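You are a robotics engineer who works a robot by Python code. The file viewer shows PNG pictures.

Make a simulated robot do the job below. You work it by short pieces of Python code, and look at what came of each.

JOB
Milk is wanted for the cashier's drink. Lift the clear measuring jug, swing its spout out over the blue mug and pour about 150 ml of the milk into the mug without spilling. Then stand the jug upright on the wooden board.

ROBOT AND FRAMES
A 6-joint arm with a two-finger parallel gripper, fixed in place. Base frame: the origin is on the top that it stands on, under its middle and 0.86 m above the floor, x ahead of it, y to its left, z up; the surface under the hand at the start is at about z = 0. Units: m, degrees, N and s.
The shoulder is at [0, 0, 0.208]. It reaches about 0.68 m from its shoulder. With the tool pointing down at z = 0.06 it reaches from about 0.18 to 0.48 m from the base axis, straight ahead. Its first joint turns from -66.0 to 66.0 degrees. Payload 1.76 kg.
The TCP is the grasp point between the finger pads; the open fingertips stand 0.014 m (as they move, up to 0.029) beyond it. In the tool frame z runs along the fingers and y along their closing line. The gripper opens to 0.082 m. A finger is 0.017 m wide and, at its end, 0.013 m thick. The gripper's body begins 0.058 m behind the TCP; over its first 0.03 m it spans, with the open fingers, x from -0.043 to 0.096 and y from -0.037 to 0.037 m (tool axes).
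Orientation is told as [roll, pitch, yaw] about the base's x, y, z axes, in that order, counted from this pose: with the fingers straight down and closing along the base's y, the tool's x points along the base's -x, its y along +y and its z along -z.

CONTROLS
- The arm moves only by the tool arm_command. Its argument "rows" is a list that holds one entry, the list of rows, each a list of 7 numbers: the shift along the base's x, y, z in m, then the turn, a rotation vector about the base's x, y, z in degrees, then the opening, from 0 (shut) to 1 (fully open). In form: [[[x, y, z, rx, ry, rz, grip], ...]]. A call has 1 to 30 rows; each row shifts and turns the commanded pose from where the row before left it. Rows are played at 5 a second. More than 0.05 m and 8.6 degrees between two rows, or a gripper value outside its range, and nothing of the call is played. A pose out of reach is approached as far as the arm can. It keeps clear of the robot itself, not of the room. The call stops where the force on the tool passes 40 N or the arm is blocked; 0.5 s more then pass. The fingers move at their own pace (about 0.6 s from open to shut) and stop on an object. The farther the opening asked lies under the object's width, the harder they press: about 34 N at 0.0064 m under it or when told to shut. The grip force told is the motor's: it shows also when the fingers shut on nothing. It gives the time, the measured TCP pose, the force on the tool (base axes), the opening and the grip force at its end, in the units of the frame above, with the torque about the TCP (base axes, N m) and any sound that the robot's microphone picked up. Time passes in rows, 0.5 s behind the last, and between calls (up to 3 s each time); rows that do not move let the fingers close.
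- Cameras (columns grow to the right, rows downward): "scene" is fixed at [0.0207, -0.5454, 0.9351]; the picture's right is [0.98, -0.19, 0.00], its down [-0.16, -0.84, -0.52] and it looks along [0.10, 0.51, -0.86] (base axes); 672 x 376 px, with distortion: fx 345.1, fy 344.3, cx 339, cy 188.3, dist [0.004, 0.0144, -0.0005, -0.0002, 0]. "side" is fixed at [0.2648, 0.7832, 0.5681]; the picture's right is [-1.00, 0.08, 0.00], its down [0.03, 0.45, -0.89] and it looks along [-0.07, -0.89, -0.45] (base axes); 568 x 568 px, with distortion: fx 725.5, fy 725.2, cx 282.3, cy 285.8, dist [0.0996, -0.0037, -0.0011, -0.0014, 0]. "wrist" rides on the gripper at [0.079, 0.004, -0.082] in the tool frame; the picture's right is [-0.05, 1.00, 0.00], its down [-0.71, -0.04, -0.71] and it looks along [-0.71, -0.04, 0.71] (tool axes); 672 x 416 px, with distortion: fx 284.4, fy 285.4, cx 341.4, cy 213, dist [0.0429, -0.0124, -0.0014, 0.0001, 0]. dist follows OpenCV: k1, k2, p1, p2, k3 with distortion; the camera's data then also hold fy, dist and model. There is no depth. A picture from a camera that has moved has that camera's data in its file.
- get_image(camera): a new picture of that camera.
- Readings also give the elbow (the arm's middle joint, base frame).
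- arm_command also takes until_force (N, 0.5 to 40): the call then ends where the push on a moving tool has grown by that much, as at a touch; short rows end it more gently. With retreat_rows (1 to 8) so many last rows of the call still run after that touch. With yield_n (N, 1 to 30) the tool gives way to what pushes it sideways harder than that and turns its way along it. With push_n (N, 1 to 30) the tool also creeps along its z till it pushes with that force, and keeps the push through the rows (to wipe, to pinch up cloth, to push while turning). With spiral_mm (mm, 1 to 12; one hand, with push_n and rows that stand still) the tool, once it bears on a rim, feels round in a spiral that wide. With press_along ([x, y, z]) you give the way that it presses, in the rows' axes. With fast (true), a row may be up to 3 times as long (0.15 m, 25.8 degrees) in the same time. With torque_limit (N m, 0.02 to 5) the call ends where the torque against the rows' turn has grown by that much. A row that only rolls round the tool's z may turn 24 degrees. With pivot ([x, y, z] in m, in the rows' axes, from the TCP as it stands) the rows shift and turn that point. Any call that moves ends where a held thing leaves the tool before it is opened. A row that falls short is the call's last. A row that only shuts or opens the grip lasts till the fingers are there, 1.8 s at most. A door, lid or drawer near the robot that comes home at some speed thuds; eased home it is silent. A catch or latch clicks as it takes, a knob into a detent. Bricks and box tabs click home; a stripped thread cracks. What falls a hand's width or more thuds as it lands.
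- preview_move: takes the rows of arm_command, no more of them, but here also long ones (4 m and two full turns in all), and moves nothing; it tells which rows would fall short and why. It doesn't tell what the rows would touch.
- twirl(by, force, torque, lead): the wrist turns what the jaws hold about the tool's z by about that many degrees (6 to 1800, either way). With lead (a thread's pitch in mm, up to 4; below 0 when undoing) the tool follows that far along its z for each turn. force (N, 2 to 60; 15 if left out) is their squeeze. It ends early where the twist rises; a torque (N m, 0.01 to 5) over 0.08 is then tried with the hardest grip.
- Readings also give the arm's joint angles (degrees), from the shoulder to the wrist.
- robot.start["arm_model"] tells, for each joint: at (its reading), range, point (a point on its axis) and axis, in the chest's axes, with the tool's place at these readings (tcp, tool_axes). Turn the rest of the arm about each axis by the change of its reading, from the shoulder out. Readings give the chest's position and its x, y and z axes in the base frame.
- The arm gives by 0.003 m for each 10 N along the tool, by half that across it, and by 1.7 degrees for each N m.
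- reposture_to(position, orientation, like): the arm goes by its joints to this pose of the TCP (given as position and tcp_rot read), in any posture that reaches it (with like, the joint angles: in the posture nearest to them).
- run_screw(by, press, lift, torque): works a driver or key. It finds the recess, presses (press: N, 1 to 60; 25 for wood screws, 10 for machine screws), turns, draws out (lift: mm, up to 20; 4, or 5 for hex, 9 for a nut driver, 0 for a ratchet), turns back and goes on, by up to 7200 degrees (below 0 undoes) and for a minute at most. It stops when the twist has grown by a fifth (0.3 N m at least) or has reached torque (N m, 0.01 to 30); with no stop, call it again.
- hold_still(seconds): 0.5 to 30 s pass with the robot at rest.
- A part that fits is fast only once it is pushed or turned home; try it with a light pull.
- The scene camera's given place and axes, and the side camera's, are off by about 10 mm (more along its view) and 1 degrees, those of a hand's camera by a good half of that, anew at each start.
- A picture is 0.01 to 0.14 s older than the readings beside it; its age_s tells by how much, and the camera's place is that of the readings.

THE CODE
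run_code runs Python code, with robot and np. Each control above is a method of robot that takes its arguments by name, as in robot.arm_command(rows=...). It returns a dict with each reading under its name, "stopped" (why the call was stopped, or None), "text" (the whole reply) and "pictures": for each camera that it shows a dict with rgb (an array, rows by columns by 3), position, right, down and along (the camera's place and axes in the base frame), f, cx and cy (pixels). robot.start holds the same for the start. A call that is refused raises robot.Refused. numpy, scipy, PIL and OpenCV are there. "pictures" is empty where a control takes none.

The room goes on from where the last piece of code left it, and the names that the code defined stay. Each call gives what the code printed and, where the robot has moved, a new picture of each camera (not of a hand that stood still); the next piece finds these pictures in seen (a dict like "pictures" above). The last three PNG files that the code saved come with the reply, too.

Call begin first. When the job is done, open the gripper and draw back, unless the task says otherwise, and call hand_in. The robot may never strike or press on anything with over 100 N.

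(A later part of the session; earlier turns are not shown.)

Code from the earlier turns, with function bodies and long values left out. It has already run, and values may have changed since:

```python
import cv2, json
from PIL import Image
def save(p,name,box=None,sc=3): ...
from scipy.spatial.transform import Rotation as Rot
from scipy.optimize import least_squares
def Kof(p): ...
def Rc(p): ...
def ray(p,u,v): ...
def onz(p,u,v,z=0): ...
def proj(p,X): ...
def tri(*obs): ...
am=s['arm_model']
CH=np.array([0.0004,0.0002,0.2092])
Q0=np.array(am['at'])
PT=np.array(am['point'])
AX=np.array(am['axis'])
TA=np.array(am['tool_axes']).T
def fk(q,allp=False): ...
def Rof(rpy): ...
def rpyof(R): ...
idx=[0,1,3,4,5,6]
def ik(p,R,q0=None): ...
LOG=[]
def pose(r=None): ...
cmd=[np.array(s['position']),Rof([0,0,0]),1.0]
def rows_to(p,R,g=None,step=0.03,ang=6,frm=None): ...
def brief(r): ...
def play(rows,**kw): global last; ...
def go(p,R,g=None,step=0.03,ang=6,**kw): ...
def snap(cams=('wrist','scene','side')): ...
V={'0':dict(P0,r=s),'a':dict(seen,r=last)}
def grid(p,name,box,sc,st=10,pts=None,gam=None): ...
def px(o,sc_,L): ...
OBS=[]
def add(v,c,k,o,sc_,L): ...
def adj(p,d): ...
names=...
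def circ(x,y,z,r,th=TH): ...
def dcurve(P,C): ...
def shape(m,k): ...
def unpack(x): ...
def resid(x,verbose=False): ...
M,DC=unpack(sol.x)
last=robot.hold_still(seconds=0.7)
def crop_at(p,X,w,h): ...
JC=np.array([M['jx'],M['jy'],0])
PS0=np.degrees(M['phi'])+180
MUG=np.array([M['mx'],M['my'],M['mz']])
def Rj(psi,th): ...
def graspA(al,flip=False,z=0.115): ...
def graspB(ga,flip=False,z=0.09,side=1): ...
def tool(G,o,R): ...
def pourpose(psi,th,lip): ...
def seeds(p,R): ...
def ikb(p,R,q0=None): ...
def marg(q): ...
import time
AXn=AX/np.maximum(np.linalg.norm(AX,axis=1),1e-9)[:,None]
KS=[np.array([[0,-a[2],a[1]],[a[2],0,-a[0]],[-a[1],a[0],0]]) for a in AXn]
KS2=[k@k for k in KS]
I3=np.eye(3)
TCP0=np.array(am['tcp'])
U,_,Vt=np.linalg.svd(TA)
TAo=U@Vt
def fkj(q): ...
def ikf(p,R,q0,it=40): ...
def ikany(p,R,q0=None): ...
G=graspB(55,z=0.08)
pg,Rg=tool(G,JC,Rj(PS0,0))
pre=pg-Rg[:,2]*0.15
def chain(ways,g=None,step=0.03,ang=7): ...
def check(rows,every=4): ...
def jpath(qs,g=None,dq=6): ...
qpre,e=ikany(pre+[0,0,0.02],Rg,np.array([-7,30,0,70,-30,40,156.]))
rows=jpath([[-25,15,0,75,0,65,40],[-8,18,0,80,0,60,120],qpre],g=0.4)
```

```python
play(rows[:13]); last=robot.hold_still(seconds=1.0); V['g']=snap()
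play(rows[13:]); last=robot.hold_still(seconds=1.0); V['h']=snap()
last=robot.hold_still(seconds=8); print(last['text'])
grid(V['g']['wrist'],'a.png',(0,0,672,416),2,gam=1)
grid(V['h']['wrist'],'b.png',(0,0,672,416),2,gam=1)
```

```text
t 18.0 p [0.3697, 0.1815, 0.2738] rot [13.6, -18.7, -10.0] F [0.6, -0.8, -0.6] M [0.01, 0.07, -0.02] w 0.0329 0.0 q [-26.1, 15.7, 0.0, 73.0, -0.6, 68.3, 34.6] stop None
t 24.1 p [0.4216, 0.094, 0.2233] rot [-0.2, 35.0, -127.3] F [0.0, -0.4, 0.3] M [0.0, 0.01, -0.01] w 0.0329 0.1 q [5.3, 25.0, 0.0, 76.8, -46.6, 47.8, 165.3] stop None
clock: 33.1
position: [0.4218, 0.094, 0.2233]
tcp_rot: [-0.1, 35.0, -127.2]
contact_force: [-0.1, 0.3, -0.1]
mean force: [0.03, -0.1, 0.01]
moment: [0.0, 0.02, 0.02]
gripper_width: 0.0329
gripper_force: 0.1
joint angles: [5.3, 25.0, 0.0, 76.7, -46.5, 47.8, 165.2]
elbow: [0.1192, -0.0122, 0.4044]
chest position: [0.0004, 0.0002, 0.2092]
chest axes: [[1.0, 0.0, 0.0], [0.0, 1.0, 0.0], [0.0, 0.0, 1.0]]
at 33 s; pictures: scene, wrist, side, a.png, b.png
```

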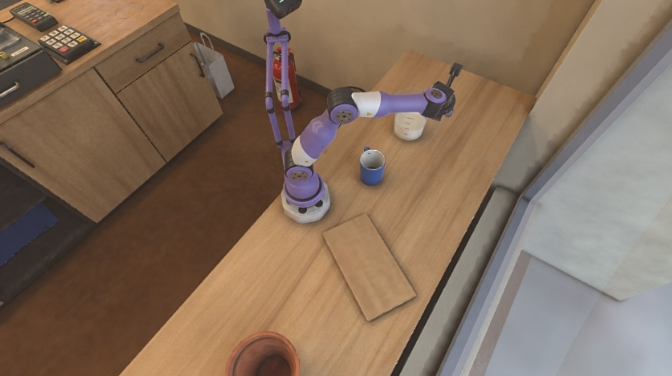

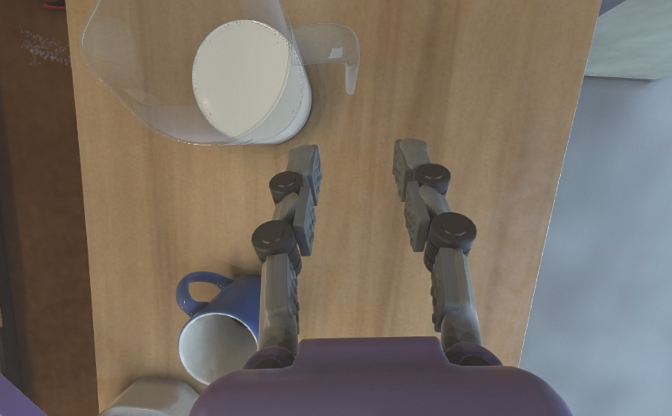

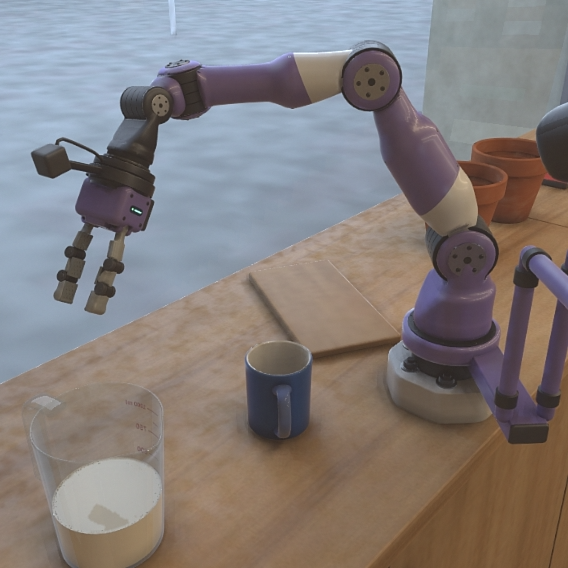

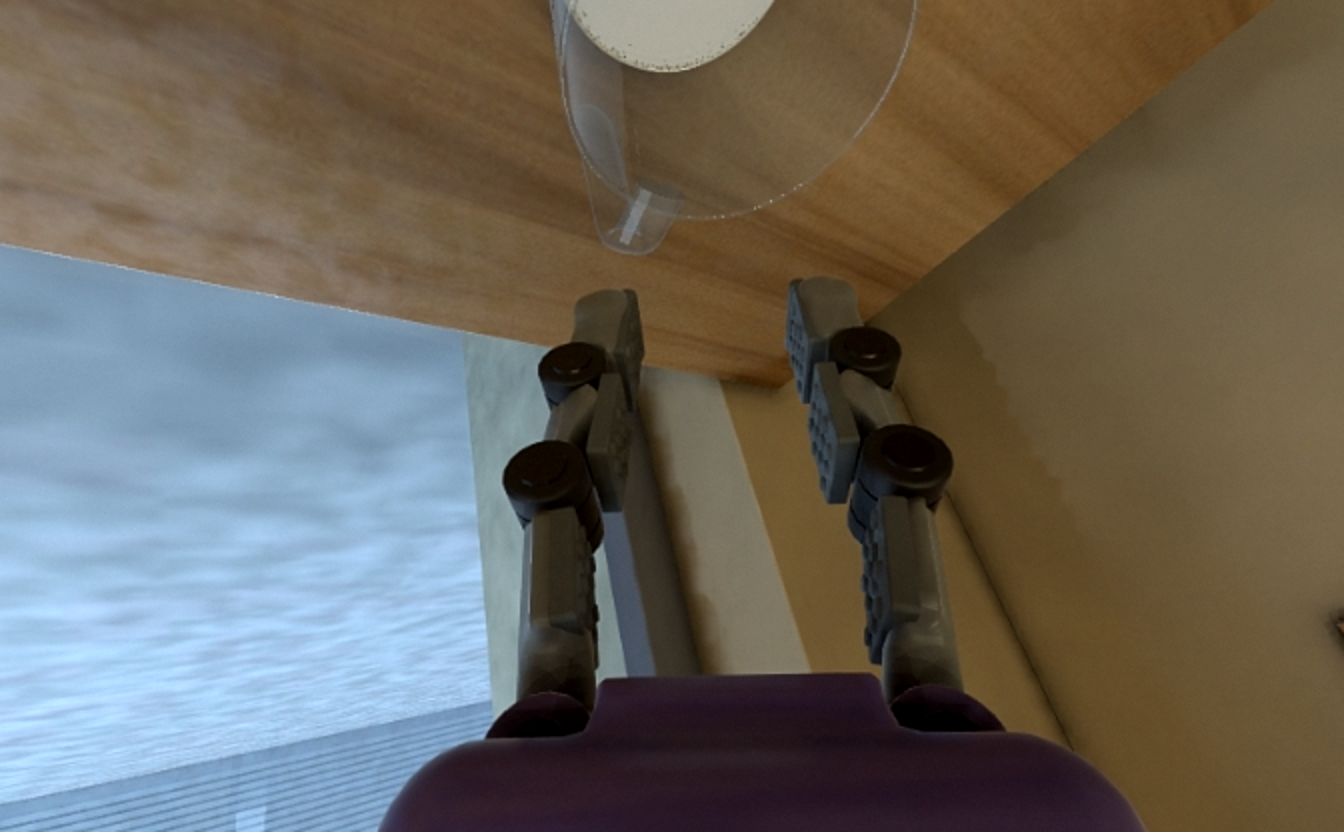

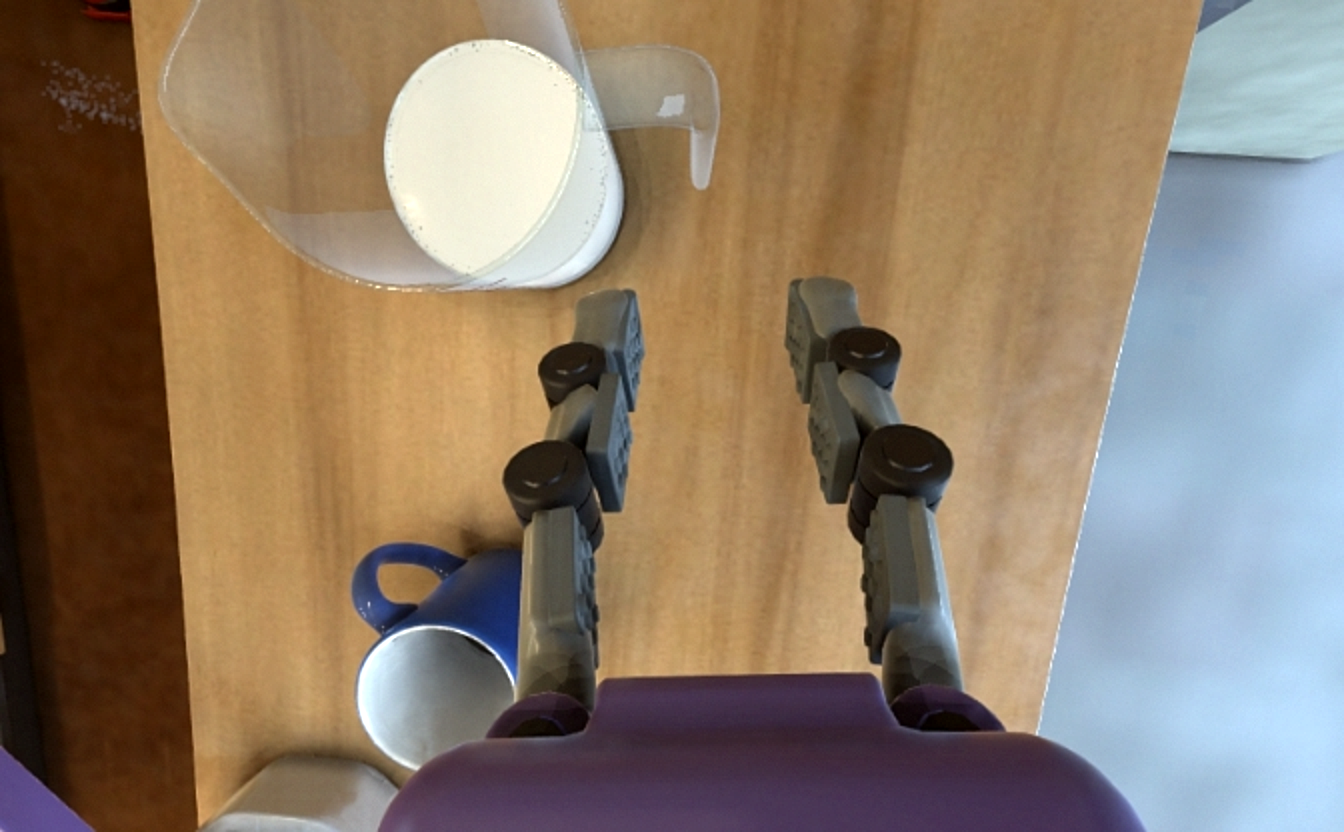

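```python
def settle(p,R,n=2,tol=0.0007):
    global last
    for _ in range(n):
        pm,Rm=pose(); d=p-pm; rv=Rot.from_matrix(R@Rm.T).as_rotvec(degrees=True)
        if np.linalg.norm(d)<tol and np.linalg.norm(rv)<0.4: break
        play([[*d,*rv,cmd[2]],[0,0,0,0,0,0,cmd[2]]])
    cmd[0],cmd[1]=np.array(p),R
n_=Rj(PS0,0)@np.array([0,-1,0]); s_=Rj(PS0,0)@np.array([1,0,0]); Z=np.array([0,0,1.])
p1=pg-Rg[:,2]*0.10
go(p1,Rg,step=0.015); settle(p1,Rg); last=robot.hold_still(seconds=0.6); V['i']=snap()
grid(V['i']['wrist'],'a.png',(60,0,420,200),4,gam=1)
grid(V['h']['wrist'],'b.png',(60,0,420,200),4,gam=1)
grid(V['i']['side'],'c.png',(0,230,200,568),4,gam=1)
```

```text
t 34.5 p [0.4405, 0.1169, 0.1635] rot [-0.1, 35.0, -127.2] F [0.4, 0.2, 0.2] M [0.02, 0.0, -0.03] w 0.0329 0.0 q [0.4, 31.6, 0.0, 80.8, -36.2, 38.9, 157.0] stop None
t 35.2 p [0.4414, 0.1184, 0.1626] rot [-0.1, 34.9, -127.7] F [-0.6, -0.3, -0.4] M [0.03, -0.02, -0.01] w 0.0329 0.2 q [-0.1, 31.8, 0.0, 80.7, -35.5, 38.6, 157.3] stop None
t 36.2 p [0.4403, 0.1202, 0.162] rot [-0.1, 34.9, -127.3] F [-0.2, -0.3, 0.9] M [0.0, 0.04, 0.01] w 0.0329 0.0 q [-0.1, 31.9, 0.0, 80.8, -35.7, 38.5, 157.0] stop None
at 39 s; pictures: scene, wrist, side, a.png, b.png, c.png
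```

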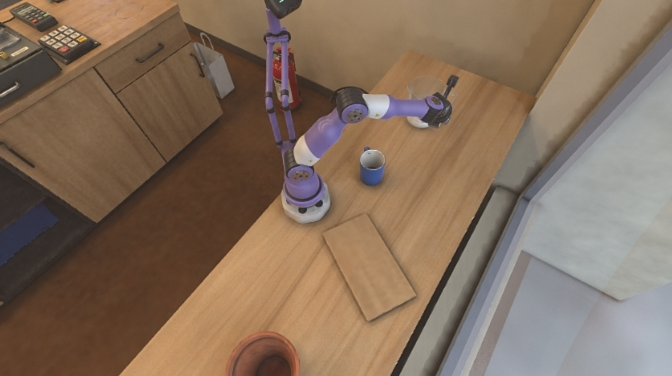

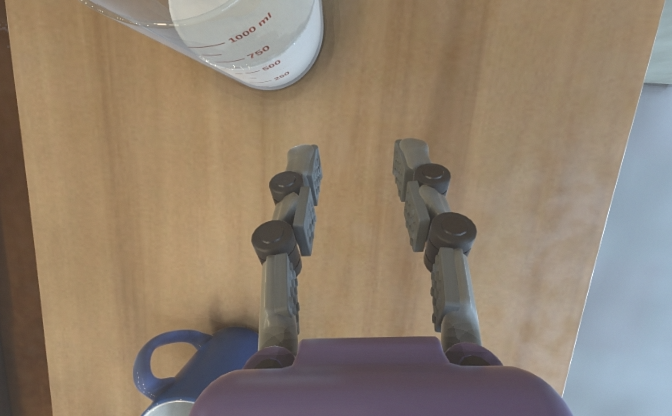

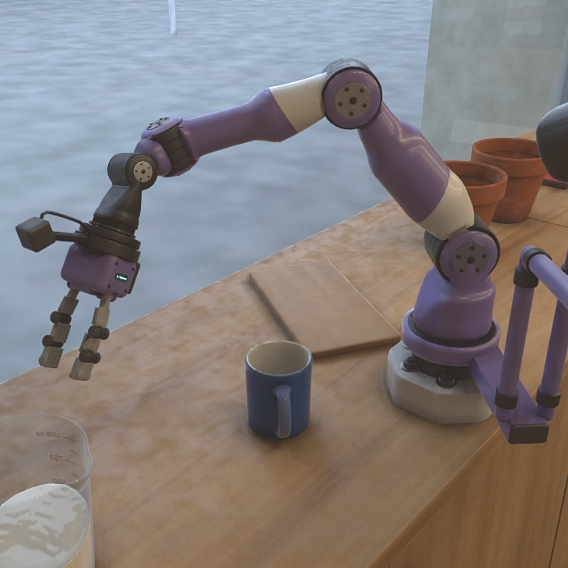

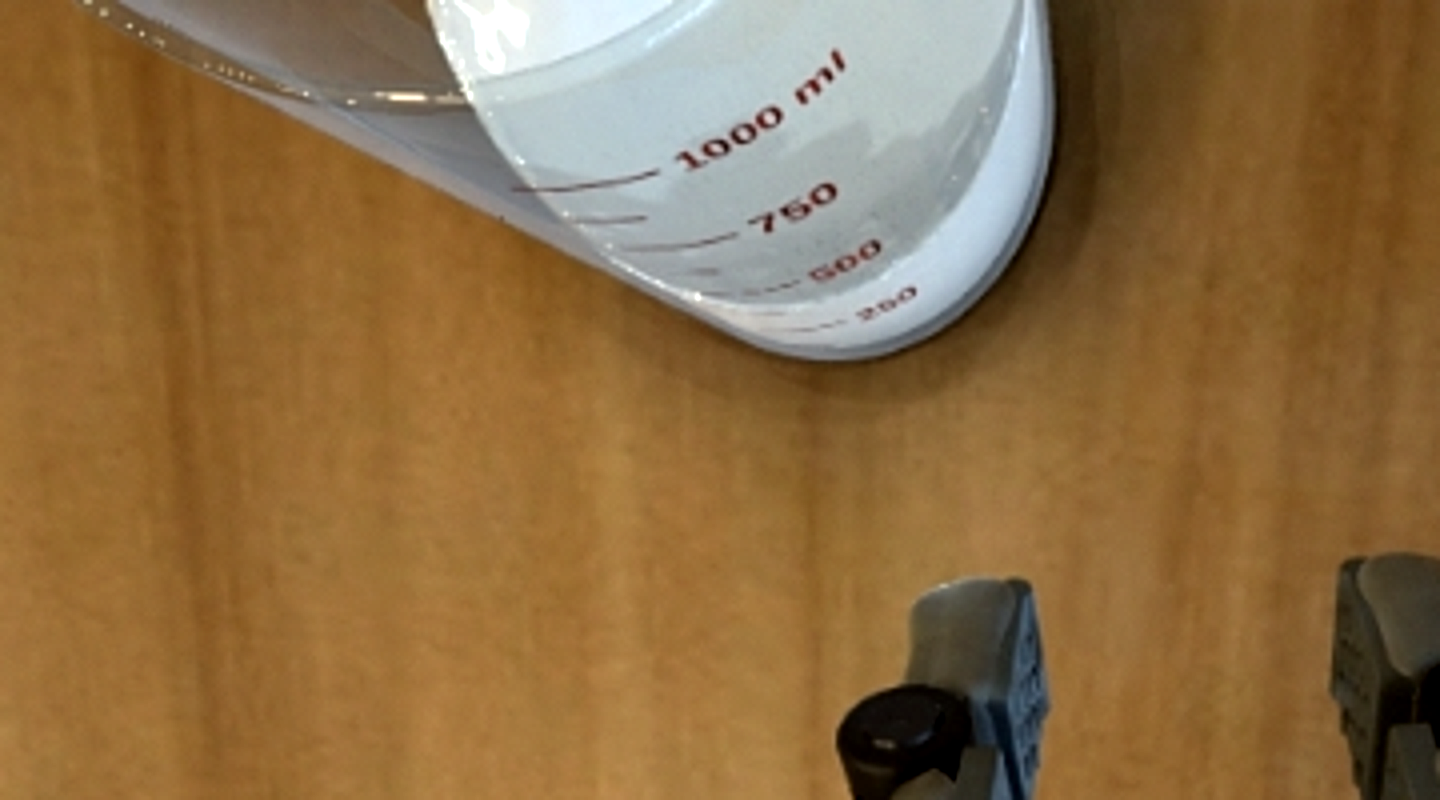

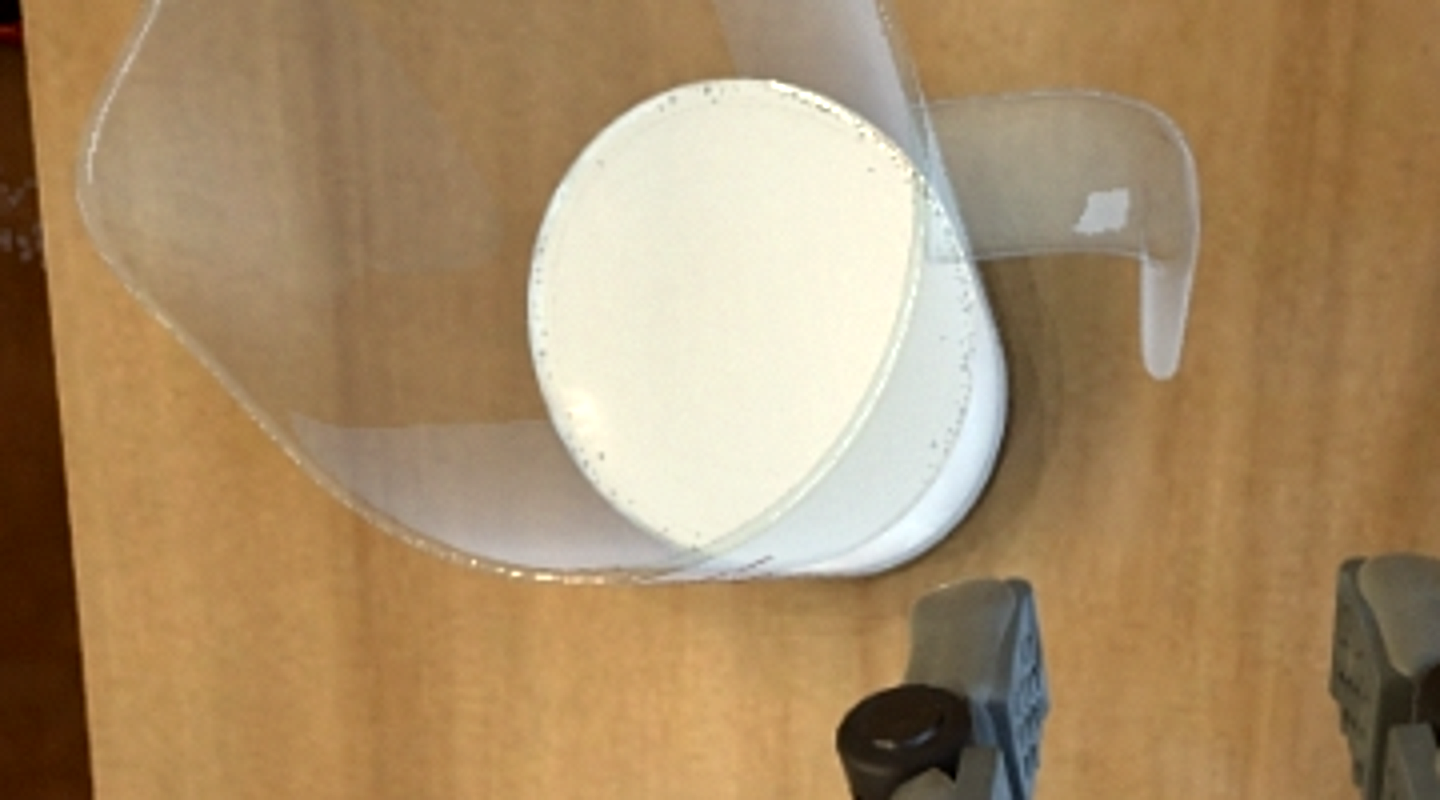

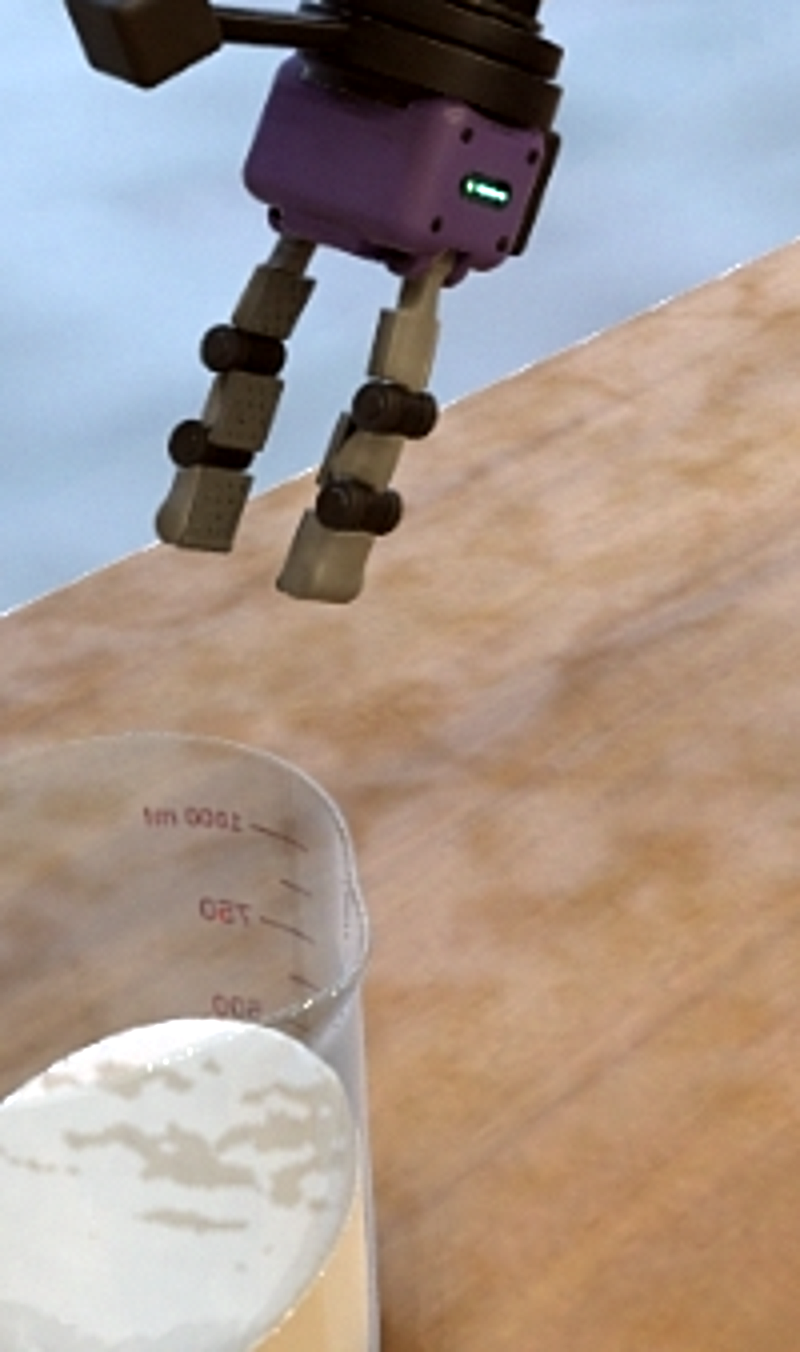

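```python
for r in LOG[-4:]: print(r['text'].replace('\n',' | '))
print(last['text'])
p2=pg-Rg[:,2]*0.15+Z*0.03+n_*0.045
go(p1+Z*0.06,Rg,step=0.02); go(p2,Rg,step=0.02); last=robot.hold_still(seconds=3); V['j']=snap(); brief(last)
grid(V['j']['wrist'],'a.png',(60,0,420,200),4,gam=1)
grid(V['j']['side'],'c.png',(0,330,200,568),4,gam=1)
a=grid(V['0']['scene'],None,(350,50,490,200),5);b=grid(V['j']['scene'],None,(350,50,490,200),5);Image.fromarray(np.hstack([a,b])).save('b.png')
```

```text
clock: 24.1 | position: [0.4216, 0.094, 0.2233] | tcp_rot: [-0.2, 35.0, -127.3] | contact_force: [0.0, -0.4, 0.3] | moment: [0.0, 0.01, -0.01] | gripper_width: 0.0329 | gripper_force: 0.1 | joint angles: [5.3, 25.0, 0.0, 76.8, -46.6, 47.8, 165.3] | elbow: [0.1192, -0.0122, 0.4044] | joints allow a turn about the tool's z of: [0.0, -330.0] | chest position: [0.0004, 0.0002, 0.2092] | chest axes: [[1.0, 0.0, 0.0], [0.0, 1.0, 0.0], [0.0, 0.0, 1.0]]
clock: 34.5 | position: [0.4405, 0.1169, 0.1635] | tcp_rot: [-0.1, 35.0, -127.2] | contact_force: [0.4, 0.2, 0.2] | moment: [0.02, 0.0, -0.03] | gripper_width: 0.0329 | gripper_force: 0.0 | joint angles: [0.4, 31.6, 0.0, 80.8, -36.2, 38.9, 157.0] | elbow: [0.1401, -0.0016, 0.3905] | joints allow a turn about the tool's z of: [10.0, -330.0] | chest position: [0.0004, 0.0002, 0.2092] | chest axes: [[1.0, 0.0, 0.0], [0.0, 1.0, 0.0], [0.0, 0.0, 1.0]]
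clock: 35.2 | position: [0.4414, 0.1184, 0.1626] | tcp_rot: [-0.1, 34.9, -127.7] | contact_force: [-0.6, -0.3, -0.4] | moment: [0.03, -0.02, -0.01] | gripper_width: 0.0329 | gripper_force: 0.2 | joint angles: [-0.1, 31.8, 0.0, 80.7, -35.5, 38.6, 157.3] | elbow: [0.1426, -0.0008, 0.39] | joints allow a turn about the tool's z of: [10.0, -330.0] | chest position: [0.0004, 0.0002, 0.2092] | chest axes: [[1.0, 0.0, 0.0], [0.0, 1.0, 0.0], [0.0, 0.0, 1.0]]
clock: 36.2 | position: [0.4403, 0.1202, 0.162] | tcp_rot: [-0.1, 34.9, -127.3] | contact_force: [-0.2, -0.3, 0.9] | moment: [0.0, 0.04, 0.01] | gripper_width: 0.0329 | gripper_force: 0.0 | joint angles: [-0.1, 31.9, 0.0, 80.8, -35.7, 38.5, 157.0] | elbow: [0.1433, -0.0005, 0.3892] | joints allow a turn about the tool's z of: [10.0, -330.0] | chest position: [0.0004, 0.0002, 0.2092] | chest axes: [[1.0, 0.0, 0.0], [0.0, 1.0, 0.0], [0.0, 0.0, 1.0]]
clock: 37.0
position: [0.4403, 0.1203, 0.162]
tcp_rot: [-0.1, 34.9, -127.2]
contact_force: [0.0, 0.3, 0.4]
mean force: [0.22, -0.14, -0.03]
moment: [0.01, -0.01, 0.0]
gripper_width: 0.0329
gripper_force: 0.1
joint angles: [-0.2, 31.9, 0.0, 80.8, -35.7, 38.5, 157.0]
elbow: [0.1433, -0.0005, 0.3892]
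chest position: [0.0004, 0.0002, 0.2092]
chest axes: [[1.0, 0.0, 0.0], [0.0, 1.0, 0.0], [0.0, 0.0, 1.0]]
t 41.8 p [0.4419, 0.1206, 0.2208] rot [-0.1, 34.9, -127.3] F [0.6, -0.2, -0.5] M [-0.01, -0.01, -0.01] w 0.0329 0.1 q [0.7, 30.5, 0.0, 68.9, -44.6, 49.0, 168.6] stop None
t 42.6 p [0.4486, 0.1337, 0.2305] rot [0.4, 35.1, -126.8] F [-0.1, -0.2, -0.1] M [-0.02, -0.01, 0.0] w 0.0329 0.0 q [-1.2, 33.1, 0.0, 62.4, -45.6, 51.2, 172.5] stop None
t 45.6 p [0.4488, 0.1335, 0.2304] rot [0.6, 35.2, -126.9] F [-0.8, 0.6, -0.2] M [0.01, -0.04, -0.02] w 0.0329 0.1 q [-1.2, 33.1, 0.0, 62.5, -45.6, 51.1, 172.5] stop None
at 46 s; pictures: scene, wrist, side, a.png, c.png, b.png
```

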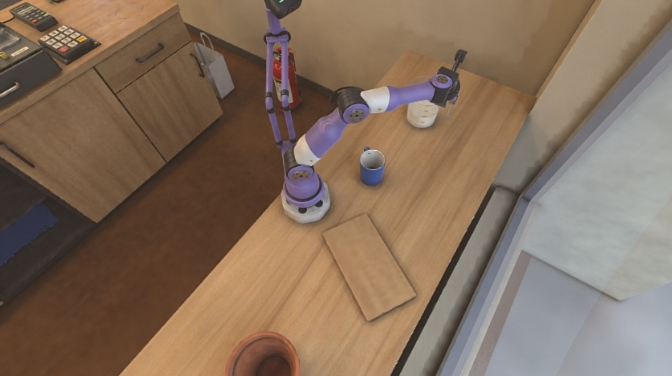

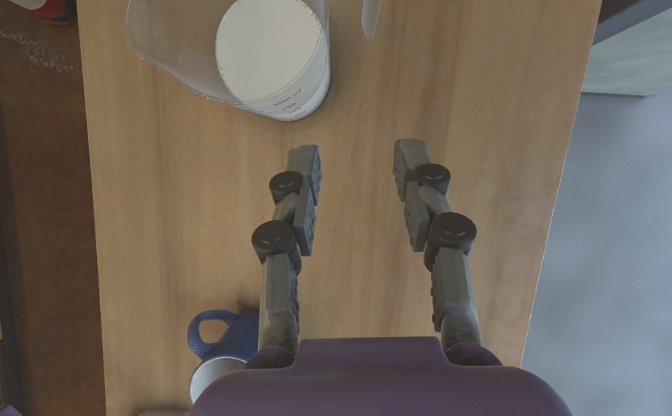

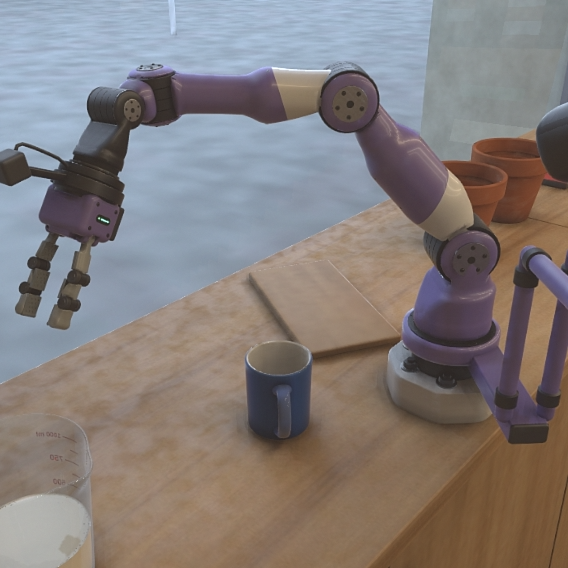

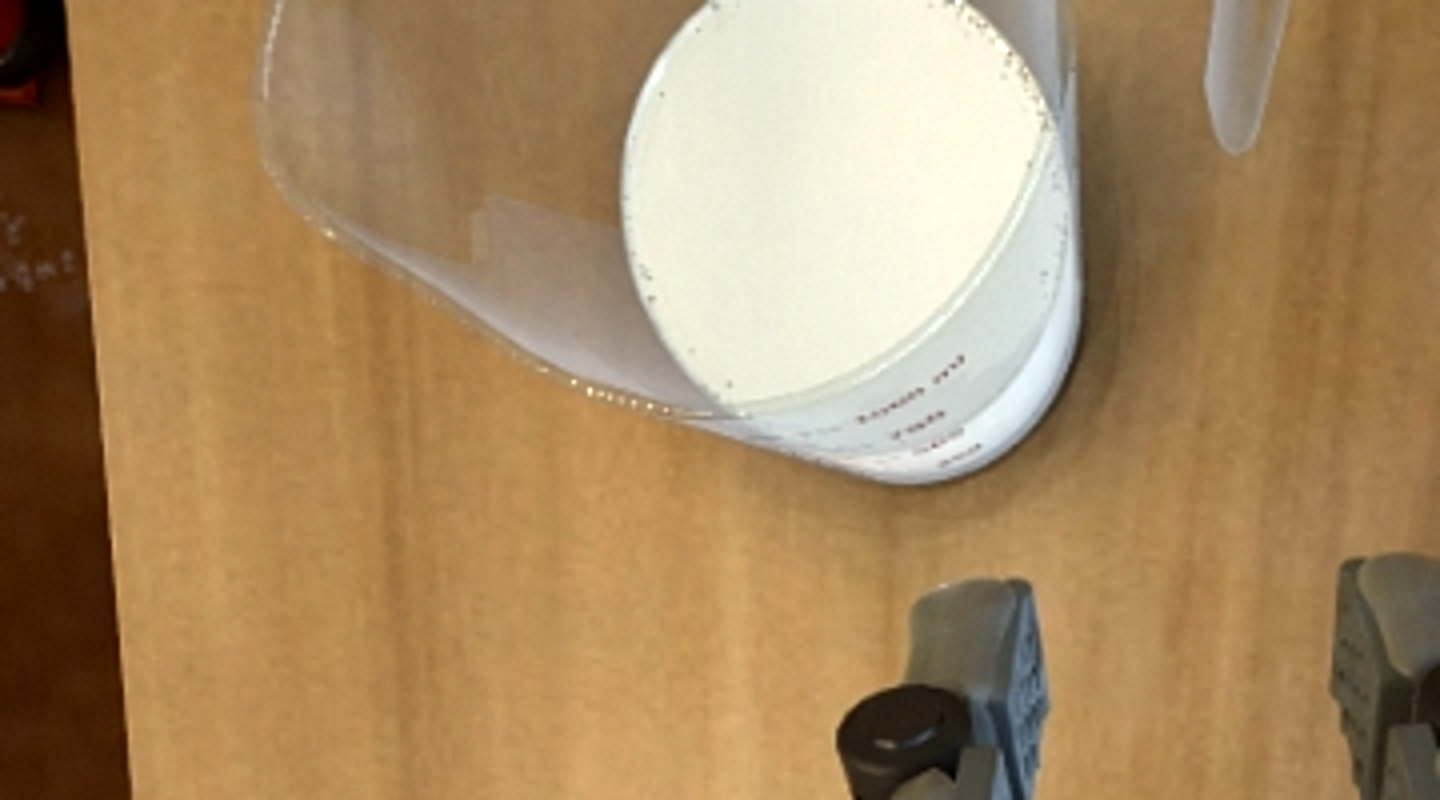

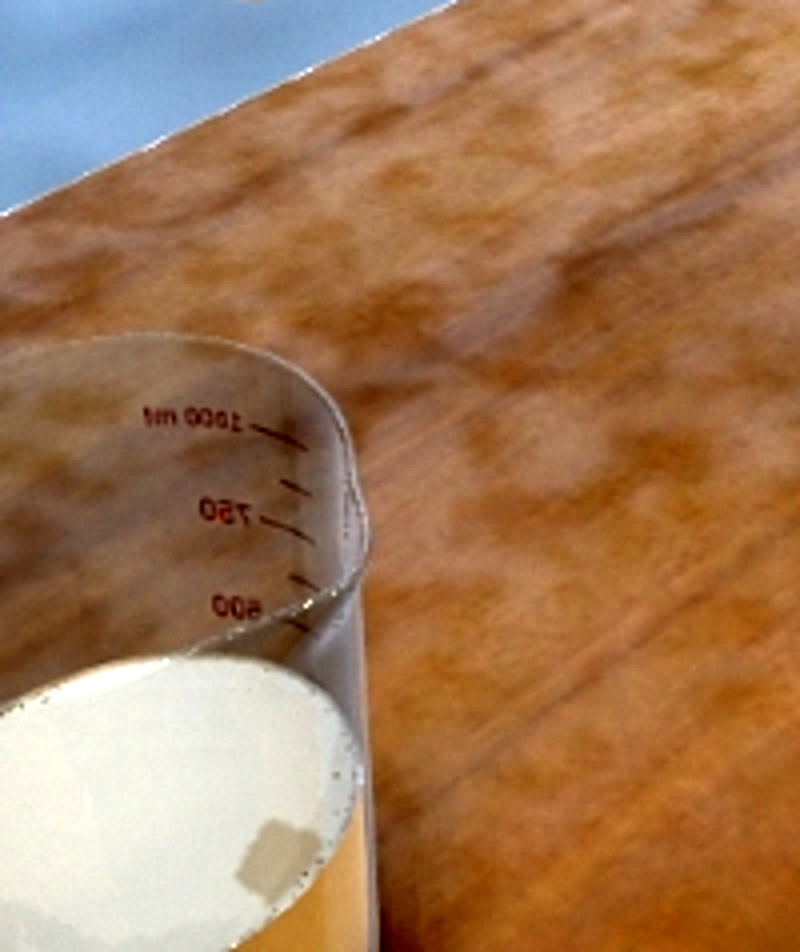

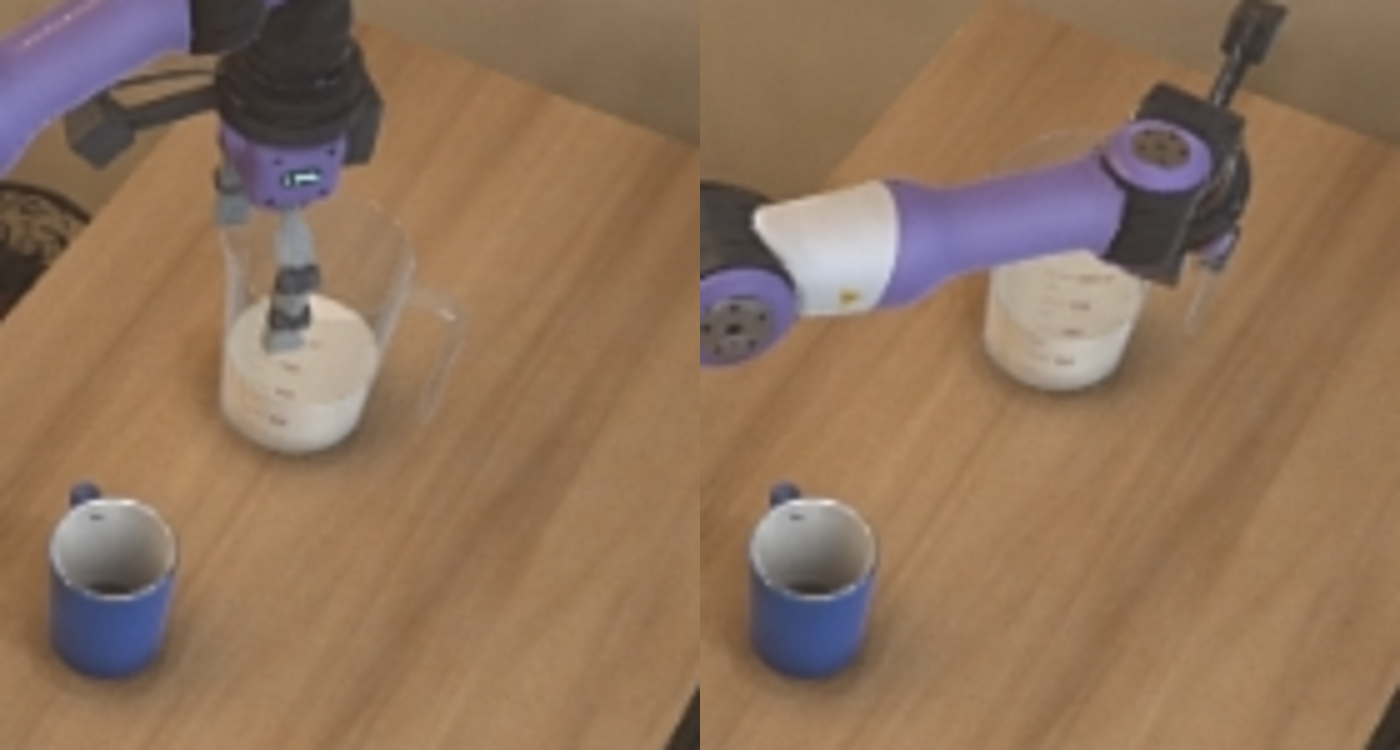

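```python
add('h','wrist','milk',(60,0),4,[(527,310),(570,170),(650,100),(740,78),(850,115),(560,440),(640,520),(982,340),(940,465),(850,548)])
add('h','wrist','rim',(60,0),4,[(405,540),(540,578),(700,560),(800,490),(880,370),(922,230),(885,15)])
add('h','wrist','base',(60,0),4,[(1008,390),(980,490),(920,553)])
add('h','wrist','spout',(60,0),4,[(82,185)])
add('h','wrist','hend',(60,0),4,[(1161,355)])
add('h','wrist','mug',(0,0),2,[(356,695),(375,745),(372,645),(440,622)])
add('g','wrist','milk',(0,0),2,[(575,20),(615,60),(665,73),(730,53),(770,8)])
add('g','wrist','rim',(0,0),2,[(562,70),(590,160),(710,218),(800,186),(880,103),(914,20)])
add('j','wrist','milk2',(60,0),4,[(620,190),(655,60),(650,320),(720,405),(1000,35),(1045,115),(1070,230),(1030,355),(960,425)])
add('j','wrist','rim2',(60,0),4,[(610,400),(720,412),(850,383),(960,300),(1045,140)])
add('j','wrist','base2',(60,0),4,[(1083,300),(1055,395),(990,462),(915,487)])
add('j','wrist','spout2',(60,0),4,[(262,140)])
add('j','wrist','hend2',(60,0),4,[(1238,125)])
add('i','wrist','base2',(60,0),4,[(1056,100),(1025,235),(940,328),(840,362)])
add('i','wrist','rim2',(60,0),4,[(400,98),(550,75),(680,12)])
add('j','side','rim2',(0,330),4,[(10,352),(140,332),(260,350),(330,397)])
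add('j','side','milk2',(0,330),4,[(5,712),(180,655),(300,680),(362,775),(310,880),(235,942)])
add('j','scene','base2',(350-140,50),5,[(1058,391),(1000,362),(1115,362)])
def tp(v,x):
    p,R=pose(V[v]['r']); return p+R@np.array(x)
# fingertip marks
FO=[('h','wrist',[0.0085,-0.01645,0.028],px((60,0),4,[(1031,582)]),0),('h','wrist',[0.0085,0.01645,0.028],px((60,0),4,[(1342,562)]),0),
    ('h','wrist',[0.0085,-0.01645,-0.026],px((0,0),2,[(622,511)]),1),('h','wrist',[0.0085,0.01645,-0.026],px((0,0),2,[(828,503)]),1),
    ('i','side',[0,0.01645,0.028],px((0,230),4,[(200,548)]),0),('f','side',[-0.0085,0,0.028],px((153,125),4,[(432.5,873)]),0)]
names.update(M); names.update(jx2=.455,jy2=.26,phi2=-0.45,dz0=0,dz1=0); keys=list(names)
shape0=shape
def shape(m,k):
    if k in('milk2','rim2','base2','spout2','hend2'):
        mm=dict(m);mm.update(jx=m['jx2'],jy=m['jy2'],phi=m['phi2']);return shape0(mm,k[:-1])
    return shape0(m,k)
VW=['0','a','b','c','d','g','h','i','j']
def camv(x,v,c):
    m,D=unpack(x); p=adj(V[v][c],D[c])
    if c=='wrist' and v in VW:
        o=len(keys)+18+6*VW.index(v); p=adj(p,x[o:o+6])
    return p
def resid(x,verbose=False):
    m,D=unpack(x); out=[]; cache={}
    for v,c,k,P in OBS:
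        if (v,c) not in cache: cache[v,c]=camv(x,v,c)
        C=proj(cache[v,c],shape(m,k))
        r=dcurve(P,C[::3]) if len(C)>5 else (P-C).ravel()
        if verbose: print(v,c,k,np.round(r,1))
        out.append(r/(0.5 if len(C)>5 else 1.0))
    for v,c,X,P,j in FO:
        r=(P-proj(adj(V[v][c],D[c]),tp(v,np.array(X)+[0,0,m['dz%d'%j]]))).ravel()
        if verbose: print('finger',v,c,r.round(1))
        out.append(r/0.8)
    out.append([m['dz0']/0.001,m['dz1']/0.003,m['cr']])
    out.append(D['wrist']/np.r_[[.004]*3,[.008]*3]);out.append(D['scene']/np.r_[.008,.008,.015,[.014]*3]);out.append(D['side']/np.r_[.008,.008,.015,[.014]*3])
    out.append(x[len(keys)+18:]/np.tile([.0007]*3+[.003]*3,len(VW)))
    return np.concatenate(out)
x0=np.r_[list(names.values()),DC['wrist'],DC['scene'],DC['side'],np.zeros(6*len(VW))]
t0=time.time();sol=least_squares(resid,x0,loss='soft_l1',x_scale=0.01,max_nfev=25);print(time.time()-t0)
M,DC=unpack(sol.x); resid(sol.x,True); XS=sol.x
print({k:round(float(v),4) for k,v in M.items()},np.degrees(M['phi']),np.degrees(M['phi2'])); print(DC); print(sol.x[len(keys)+18:].reshape(-1,6))
```

```text
46.193845987319946
b wrist milk [ 0.4  1.  -0.   0.3 -0.4  0.2  0.7  0.4 -0.1 -0.4  0.4]
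b wrist rim [-0.8  0.2 -0.   0.1  0.3 -0.4  0.  -0.   0.  -0.4  1.2]
b wrist base [ 0.   0.1  0.4 -0.5]
b wrist spout [ 3.8 -3.1]
b wrist hend [ 1.  -2.3]
c wrist milk [ 0.2 -0.8 -1.1  0.3  0.2  0.4  0.8  1.1  0.6 -0.6 -0.3]
c wrist rim [-0.3 -1.4  0.3  0.6 -0.2 -0.4 -0.2 -0.3  0.7]
c wrist base [ 0.6  0.5  0.5 -0.3 -1.1]
c wrist spout [-1.3 -0.2]
c wrist hend [1.8 0.3]
a wrist milk [-0.2  0.3 -0.   0.5 -0.7 -1.4 -0.3 -0.4]
a wrist rim [-1.   0.1 -0.5  0.1  0.8  0.7  0.6]
a wrist base [ 0.7 -0.4 -0.4]
a wrist spout [-0.3  2.5]
a wrist hend [-0.6 -0.7]
0 wrist milk [ 0.2 -0.6  0.2 -0.1  0.4  0.2]
0 wrist rim [ 0.3  0.3  0.1 -0.2 -0.1]
0 wrist base [ 0.  -0.5  0.5]
0 wrist spout [0.6 0.2]
0 wrist hend [0.8 0.8]
0 side milk [-0.1 -0.2  0.4 -0.4  0.4  0.1  0.6  0.4]
0 side rim [-0.2 -0.3 -0.   0.1  0.1 -0.2  0. ]
0 side base [ 0.3 -1.7 -0.2]
0 side mug [ 0.2 -0.4 -0.2 -0.3  0. ]
0 scene milk [ 0.1  0.2  1.4 -0.2 -0.2  1.4  0.4]
0 scene base [-0.  -0.9 -0.8]
0 scene mug [-0.3 -0.2  0.4]
d wrist mug [-0.3 -0.5  0.1  0.8  0.9 -0.4 -0.2  0.2  0.6]
c wrist mug [ 0.4  0.4 -0.3  0.1 -0.2]
d wrist cof [-0.4  0.2  0.2 -0.5  0.1]
c wrist b1 [ 0.3 -0. ]
c wrist b2 [ 0.8 -1. ]
0 scene b1 [-1.   0.7]
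0 scene b2 [-0.4  0.2]
0 side b2 [-0.  -3.4]
0 side b3 [ 0.2 -0.9]
0 scene b3 [ 0.4 -0.4]
b wrist t1 [-0.3 -0.1]
b wrist t2 [-0.1 -0.1]
a wrist t1 [ 1.4 -0.4]
0 wrist t1 [ 3.  -1.6]
d wrist t1 [-2.1 -0.8]
0 scene t1 [ 1.6 -0.1]
0 scene t2 [-0.4  0.5]
h wrist milk [-0.  -0.5 -0.3  0.4 -0.5  0.3 -1.7  1.8 -0.6 -0.7]
h wrist rim [ 0.7 -0.   0.9 -0.3 -0.9  1.1 -0.1]
h wrist base [ 0.3 -0.4 -0.4]
h wrist spout [-0.4 -3.6]
h wrist hend [-0.4  2.8]
h wrist mug [-1.1  0.1  0.1 -0.3]
g wrist milk [0.  0.5 0.2 1.2 0.1]
g wrist rim [ 0.3 -1.  -0.5 -0.5 -0.4  0.1]
j wrist milk2 [ 0.   0.2 -0.  -0.4  0.1 -0.8  0.5 -0.2 -0.4]
j wrist rim2 [ 0.4 -0.4  0.1  0.2 -0.1]
j wrist base2 [ 0.2 -0.1 -0.   0.6]
j wrist spout2 [1.  0.8]
j wrist hend2 [ 0.2 -3.7]
i wrist base2 [ 0.2  0.2 -0.2  0.5]
i wrist rim2 [ 0.1 -0.2 -0.1]
j side rim2 [1.1 0.8 0.4 0.3]
j side milk2 [-1.6 -0.9 -1.2  0.6 -0.4 -0.5]
j scene base2 [-0.3 -1.4 -0.7]
finger h wrist [0.5 0. ]
finger h wrist [ 3.2 -0.7]
finger h wrist [7.4 0.2]
finger h wrist [-2.3  0.1]
finger i side [-1.5 -0.9]
finger f side [-1.1 -0.1]
{'jx': 0.3995, 'jy': 0.2223, 'rb': 0.0509, 'rm': 0.0516, 'zm': 0.056, 'rt': 0.0589, 'zt': 0.1447, 'phi': -0.6626, 'sr': 0.071, 'sz': 0.1441, 'hr': 0.0943, 'hz': 0.0315, 'mx': 0.2214, 'my': 0.0532, 'mr': 0.0401, 'mz': 0.0954, 'cr': 0.3126, 'b1x': 0.1746, 'b1y': -0.0793, 'b2x': 0.2467, 'b2y': -0.3462, 'b3x': 0.1049, 'b3y': -0.3857, 'bz': 0.0122, 't1x': 0.9163, 't1y': 0.2771, 't2x': 0.5283, 't2y': 0.6542, 'cz': 0.0102, 'jx2': 0.461, 'jy2': 0.2683, 'phi2': -0.4386, 'dz0': 0.0, 'dz1': -0.0054} -37.96595490084123 -25.131922686198752
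{'wrist': array([-0.0057,  0.003 ,  0.0023, -0.0037, -0.0135,  0.0044]), 'scene': array([-0.0003, -0.0011, -0.0132,  0.0134, -0.0163,  0.0193]), 'side': array([-0.0029,  0.0055,  0.0047, -0.0059, -0.0072, -0.0045])}
[[ 0.0004  0.0003 -0.0002 -0.0015  0.0001  0.0014]
 [ 0.0004 -0.0002 -0.0005  0.0045  0.0006 -0.0008]
 [ 0.0005 -0.0007  0.0009  0.0014  0.0046 -0.0005]
 [ 0.0013 -0.0002  0.0002 -0.0001  0.0004 -0.001 ]
 [-0.0003 -0.0006 -0.0002  0.0011  0.001  -0.0017]
 [ 0.0003  0.0007 -0.0003  0.0014  0.0005  0.0012]
 [ 0.0002  0.0001  0.0003 -0.0018  0.0007  0.0011]
 [ 0.0001  0.0002  0.0009  0.0006 -0.0008 -0.0004]
 [ 0.      0.0003 -0.0001 -0.0047 -0.0008  0.0019]]
at 46 s; pictures: none, as the robot has not moved
```

```python
JC=np.array([M['jx2'],M['jy2'],0]); PS0=156.0
bar=JC-Rj(PS0,0)[:,0]*0.0945; print(bar)
for dpsi in (0,-10,-20,-30):
  for ga in (10,20,30,40,50):
    o=[]
    for gz,back in ((0.08,0),(0.09,0.012),(0.095,0.02)):
        Gt=graspB(ga,z=gz); R=Rj(PS0+dpsi,0)@Gt[1]; p=bar+Z*gz-R[:,2]*back
        q,e=ikany(p,R,np.array([-10,60,0,40,-40,30,160.])); o.append((q[idx].round(0).astype(int).tolist(),round(e,1)))
    print(dpsi,ga,o)
```

```text
[0.5473 0.2299 0.    ]
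0 10 [([-2, 97, 13, -59, 2, 165], np.float64(26.4)), ([0, 94, 13, -61, 3, 165], np.float64(12.8)), ([1, 93, 13, -63, 3, 165], np.float64(9.3))]
0 20 [([-3, 99, 13, -58, 17, 173], np.float64(15.8)), ([-1, 85, 22, -58, 12, 164], np.float64(22.2)), ([0, 92, 13, -62, 16, 172], np.float64(8.2))]
0 30 [([-5, 76, 36, -49, 17, 158], np.float64(19.2)), ([-3, 87, 13, -57, 27, 171], np.float64(17.7)), ([-2, 88, 13, -60, 29, 175], np.float64(13.3))]
0 40 [([-7, 73, 36, -43, 28, 158], np.float64(26.5)), ([-6, 71, 36, -46, 30, 160], np.float64(24.0)), ([-5, 69, 37, -47, 30, 161], np.float64(22.2))]
0 50 [([-10, 70, 36, -36, 39, 156], np.float64(38.2)), ([-9, 68, 36, -38, 41, 158], np.float64(37.4)), ([-9, 66, 38, -38, 41, 158], np.float64(35.7))]
-10 10 [([-4, 85, 35, -52, -9, 157], np.float64(0.0)), ([-3, 79, 45, -53, -10, 153], np.float64(0.0)), ([-2, 76, 49, -55, -11, 152], np.float64(0.0))]
-10 20 [([-5, 79, 38, -47, 2, 159], np.float64(0.0)), ([-4, 73, 47, -48, 1, 157], np.float64(0.0)), ([-3, 70, 51, -49, 0, 156], np.float64(0.0))]
-10 30 [([-7, 77, 33, -43, 16, 164], np.float64(0.0)), ([-6, 71, 42, -43, 14, 162], np.float64(0.0)), ([-5, 68, 46, -44, 14, 161], np.float64(0.0))]
-10 40 [([-9, 84, 13, -43, 35, 173], np.float64(4.2)), ([-8, 80, 16, -45, 35, 174], np.float64(0.2)), ([-7, 72, 29, -43, 32, 170], np.float64(0.0))]
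-10 50 [([-12, 70, 36, -30, 36, 163], np.float64(19.8)), ([-11, 67, 36, -32, 39, 165], np.float64(17.6)), ([-11, 66, 36, -33, 40, 166], np.float64(17.2))]
-20 10 [([-8, 73, 58, -41, -22, 154], np.float64(0.0)), ([-7, 69, 64, -43, -23, 152], np.float64(0.0)), ([-6, 66, 68, -44, -24, 151], np.float64(0.0))]
-20 20 [([-9, 68, 59, -35, -10, 159], np.float64(0.0)), ([-8, 63, 65, -36, -11, 157], np.float64(0.0)), ([-8, 61, 68, -37, -11, 156], np.float64(0.0))]
-20 30 [([-11, 66, 54, -30, 4, 163], np.float64(0.0)), ([-10, 61, 60, -31, 4, 162], np.float64(0.0)), ([-9, 58, 63, -31, 3, 162], np.float64(0.0))]
-20 40 [([-13, 68, 43, -27, 21, 168], np.float64(0.0)), ([-12, 63, 49, -27, 21, 167], np.float64(0.0)), ([-11, 60, 53, -28, 21, 167], np.float64(0.0))]
-20 50 [([-14, 80, 16, -28, 45, 176], np.float64(3.5)), ([-13, 77, 17, -31, 47, 177], np.float64(0.0)), ([-13, 70, 28, -29, 44, 174], np.float64(0.0))]
-30 10 [([-13, 68, 69, -27, -33, 161], np.float64(0.0)), ([-13, 63, 75, -28, -34, 159], np.float64(0.0)), ([-12, 61, 79, -29, -35, 158], np.float64(0.0))]
-30 20 [([-14, 63, 69, -21, -19, 165], np.float64(0.0)), ([-14, 58, 74, -22, -20, 164], np.float64(0.0)), ([-13, 55, 78, -23, -20, 164], np.float64(0.0))]
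-30 30 [([-16, 61, 64, -18, -3, 168], np.float64(0.0)), ([-15, 56, 69, -18, -4, 168], np.float64(0.0)), ([-15, 53, 73, -18, -4, 168], np.float64(0.0))]
-30 40 [([-17, 63, 54, -15, 15, 171], np.float64(0.0)), ([-16, 58, 59, -15, 15, 171], np.float64(0.0)), ([-16, 55, 62, -16, 14, 171], np.float64(0.0))]
-30 50 [([-18, 70, 33, -15, 37, 175], np.float64(0.0)), ([-17, 64, 40, -15, 36, 174], np.float64(0.0)), ([-17, 61, 44, -15, 36, 174], np.float64(0.0))]
at 46 s; pictures: none, as the robot has not moved
```

```python
R1=Rj(146,0)@graspB(30)[1]
pb=bar+Z*0.09
p3=pb-R1[:,2]*0.13+Z*0.02
rows=chain([(np.array([0.44,0.125,0.205]),Rj(144,0)@graspB(42)[1]),(p3,R1)],step=0.015,ang=3)
check(rows,2)
print(robot.preview_move(rows=[[[float(x) for x in r_] for r_ in rows[:30]]])['text'])
play(rows); settle(p3,R1,1); last=robot.hold_still(seconds=0.6); V['k']=snap()
grid(V['k']['wrist'],'a.png',(100,0,460,220),4,gam=1)
```

```text
0 [0.449 0.131 0.227] [  0.  32.  67. -45.  47. 170.] 0.0
2 [0.444 0.128 0.216] [  2.  29.  77. -45.  37. 163.] 0.0
4 [0.44  0.125 0.205] [  5.  27.  85. -46.  28. 158.] 0.0
6 [0.458 0.13  0.193] [  6.  33.  83. -48.  22. 156.] 0.0
8 [0.475 0.134 0.181] [  6.  39.  79. -51.  17. 154.] 0.0
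9 [0.484 0.137 0.175] [  7.  43.  76. -52.  14. 154.] 0.0
min margin 2.1900251062282905
every row is in reach
t 48.1 p [0.4853, 0.1381, 0.1735] rot [0.0, 60.0, -123.8] F [0.8, 0.4, -0.6] M [0.02, 0.01, 0.03] w 0.0329 0.1 q [6.4, 43.1, 0.0, 75.7, -52.5, 14.3, 153.8] stop None
t 48.7 p [0.4841, 0.1354, 0.1741] rot [0.1, 60.0, -123.8] F [-0.2, 0.3, 0.3] M [-0.01, 0.02, 0.01] w 0.0329 0.0 q [6.6, 42.7, 0.0, 75.8, -52.6, 14.5, 153.9] stop None
at 49 s; pictures: scene, wrist, side, a.png
```

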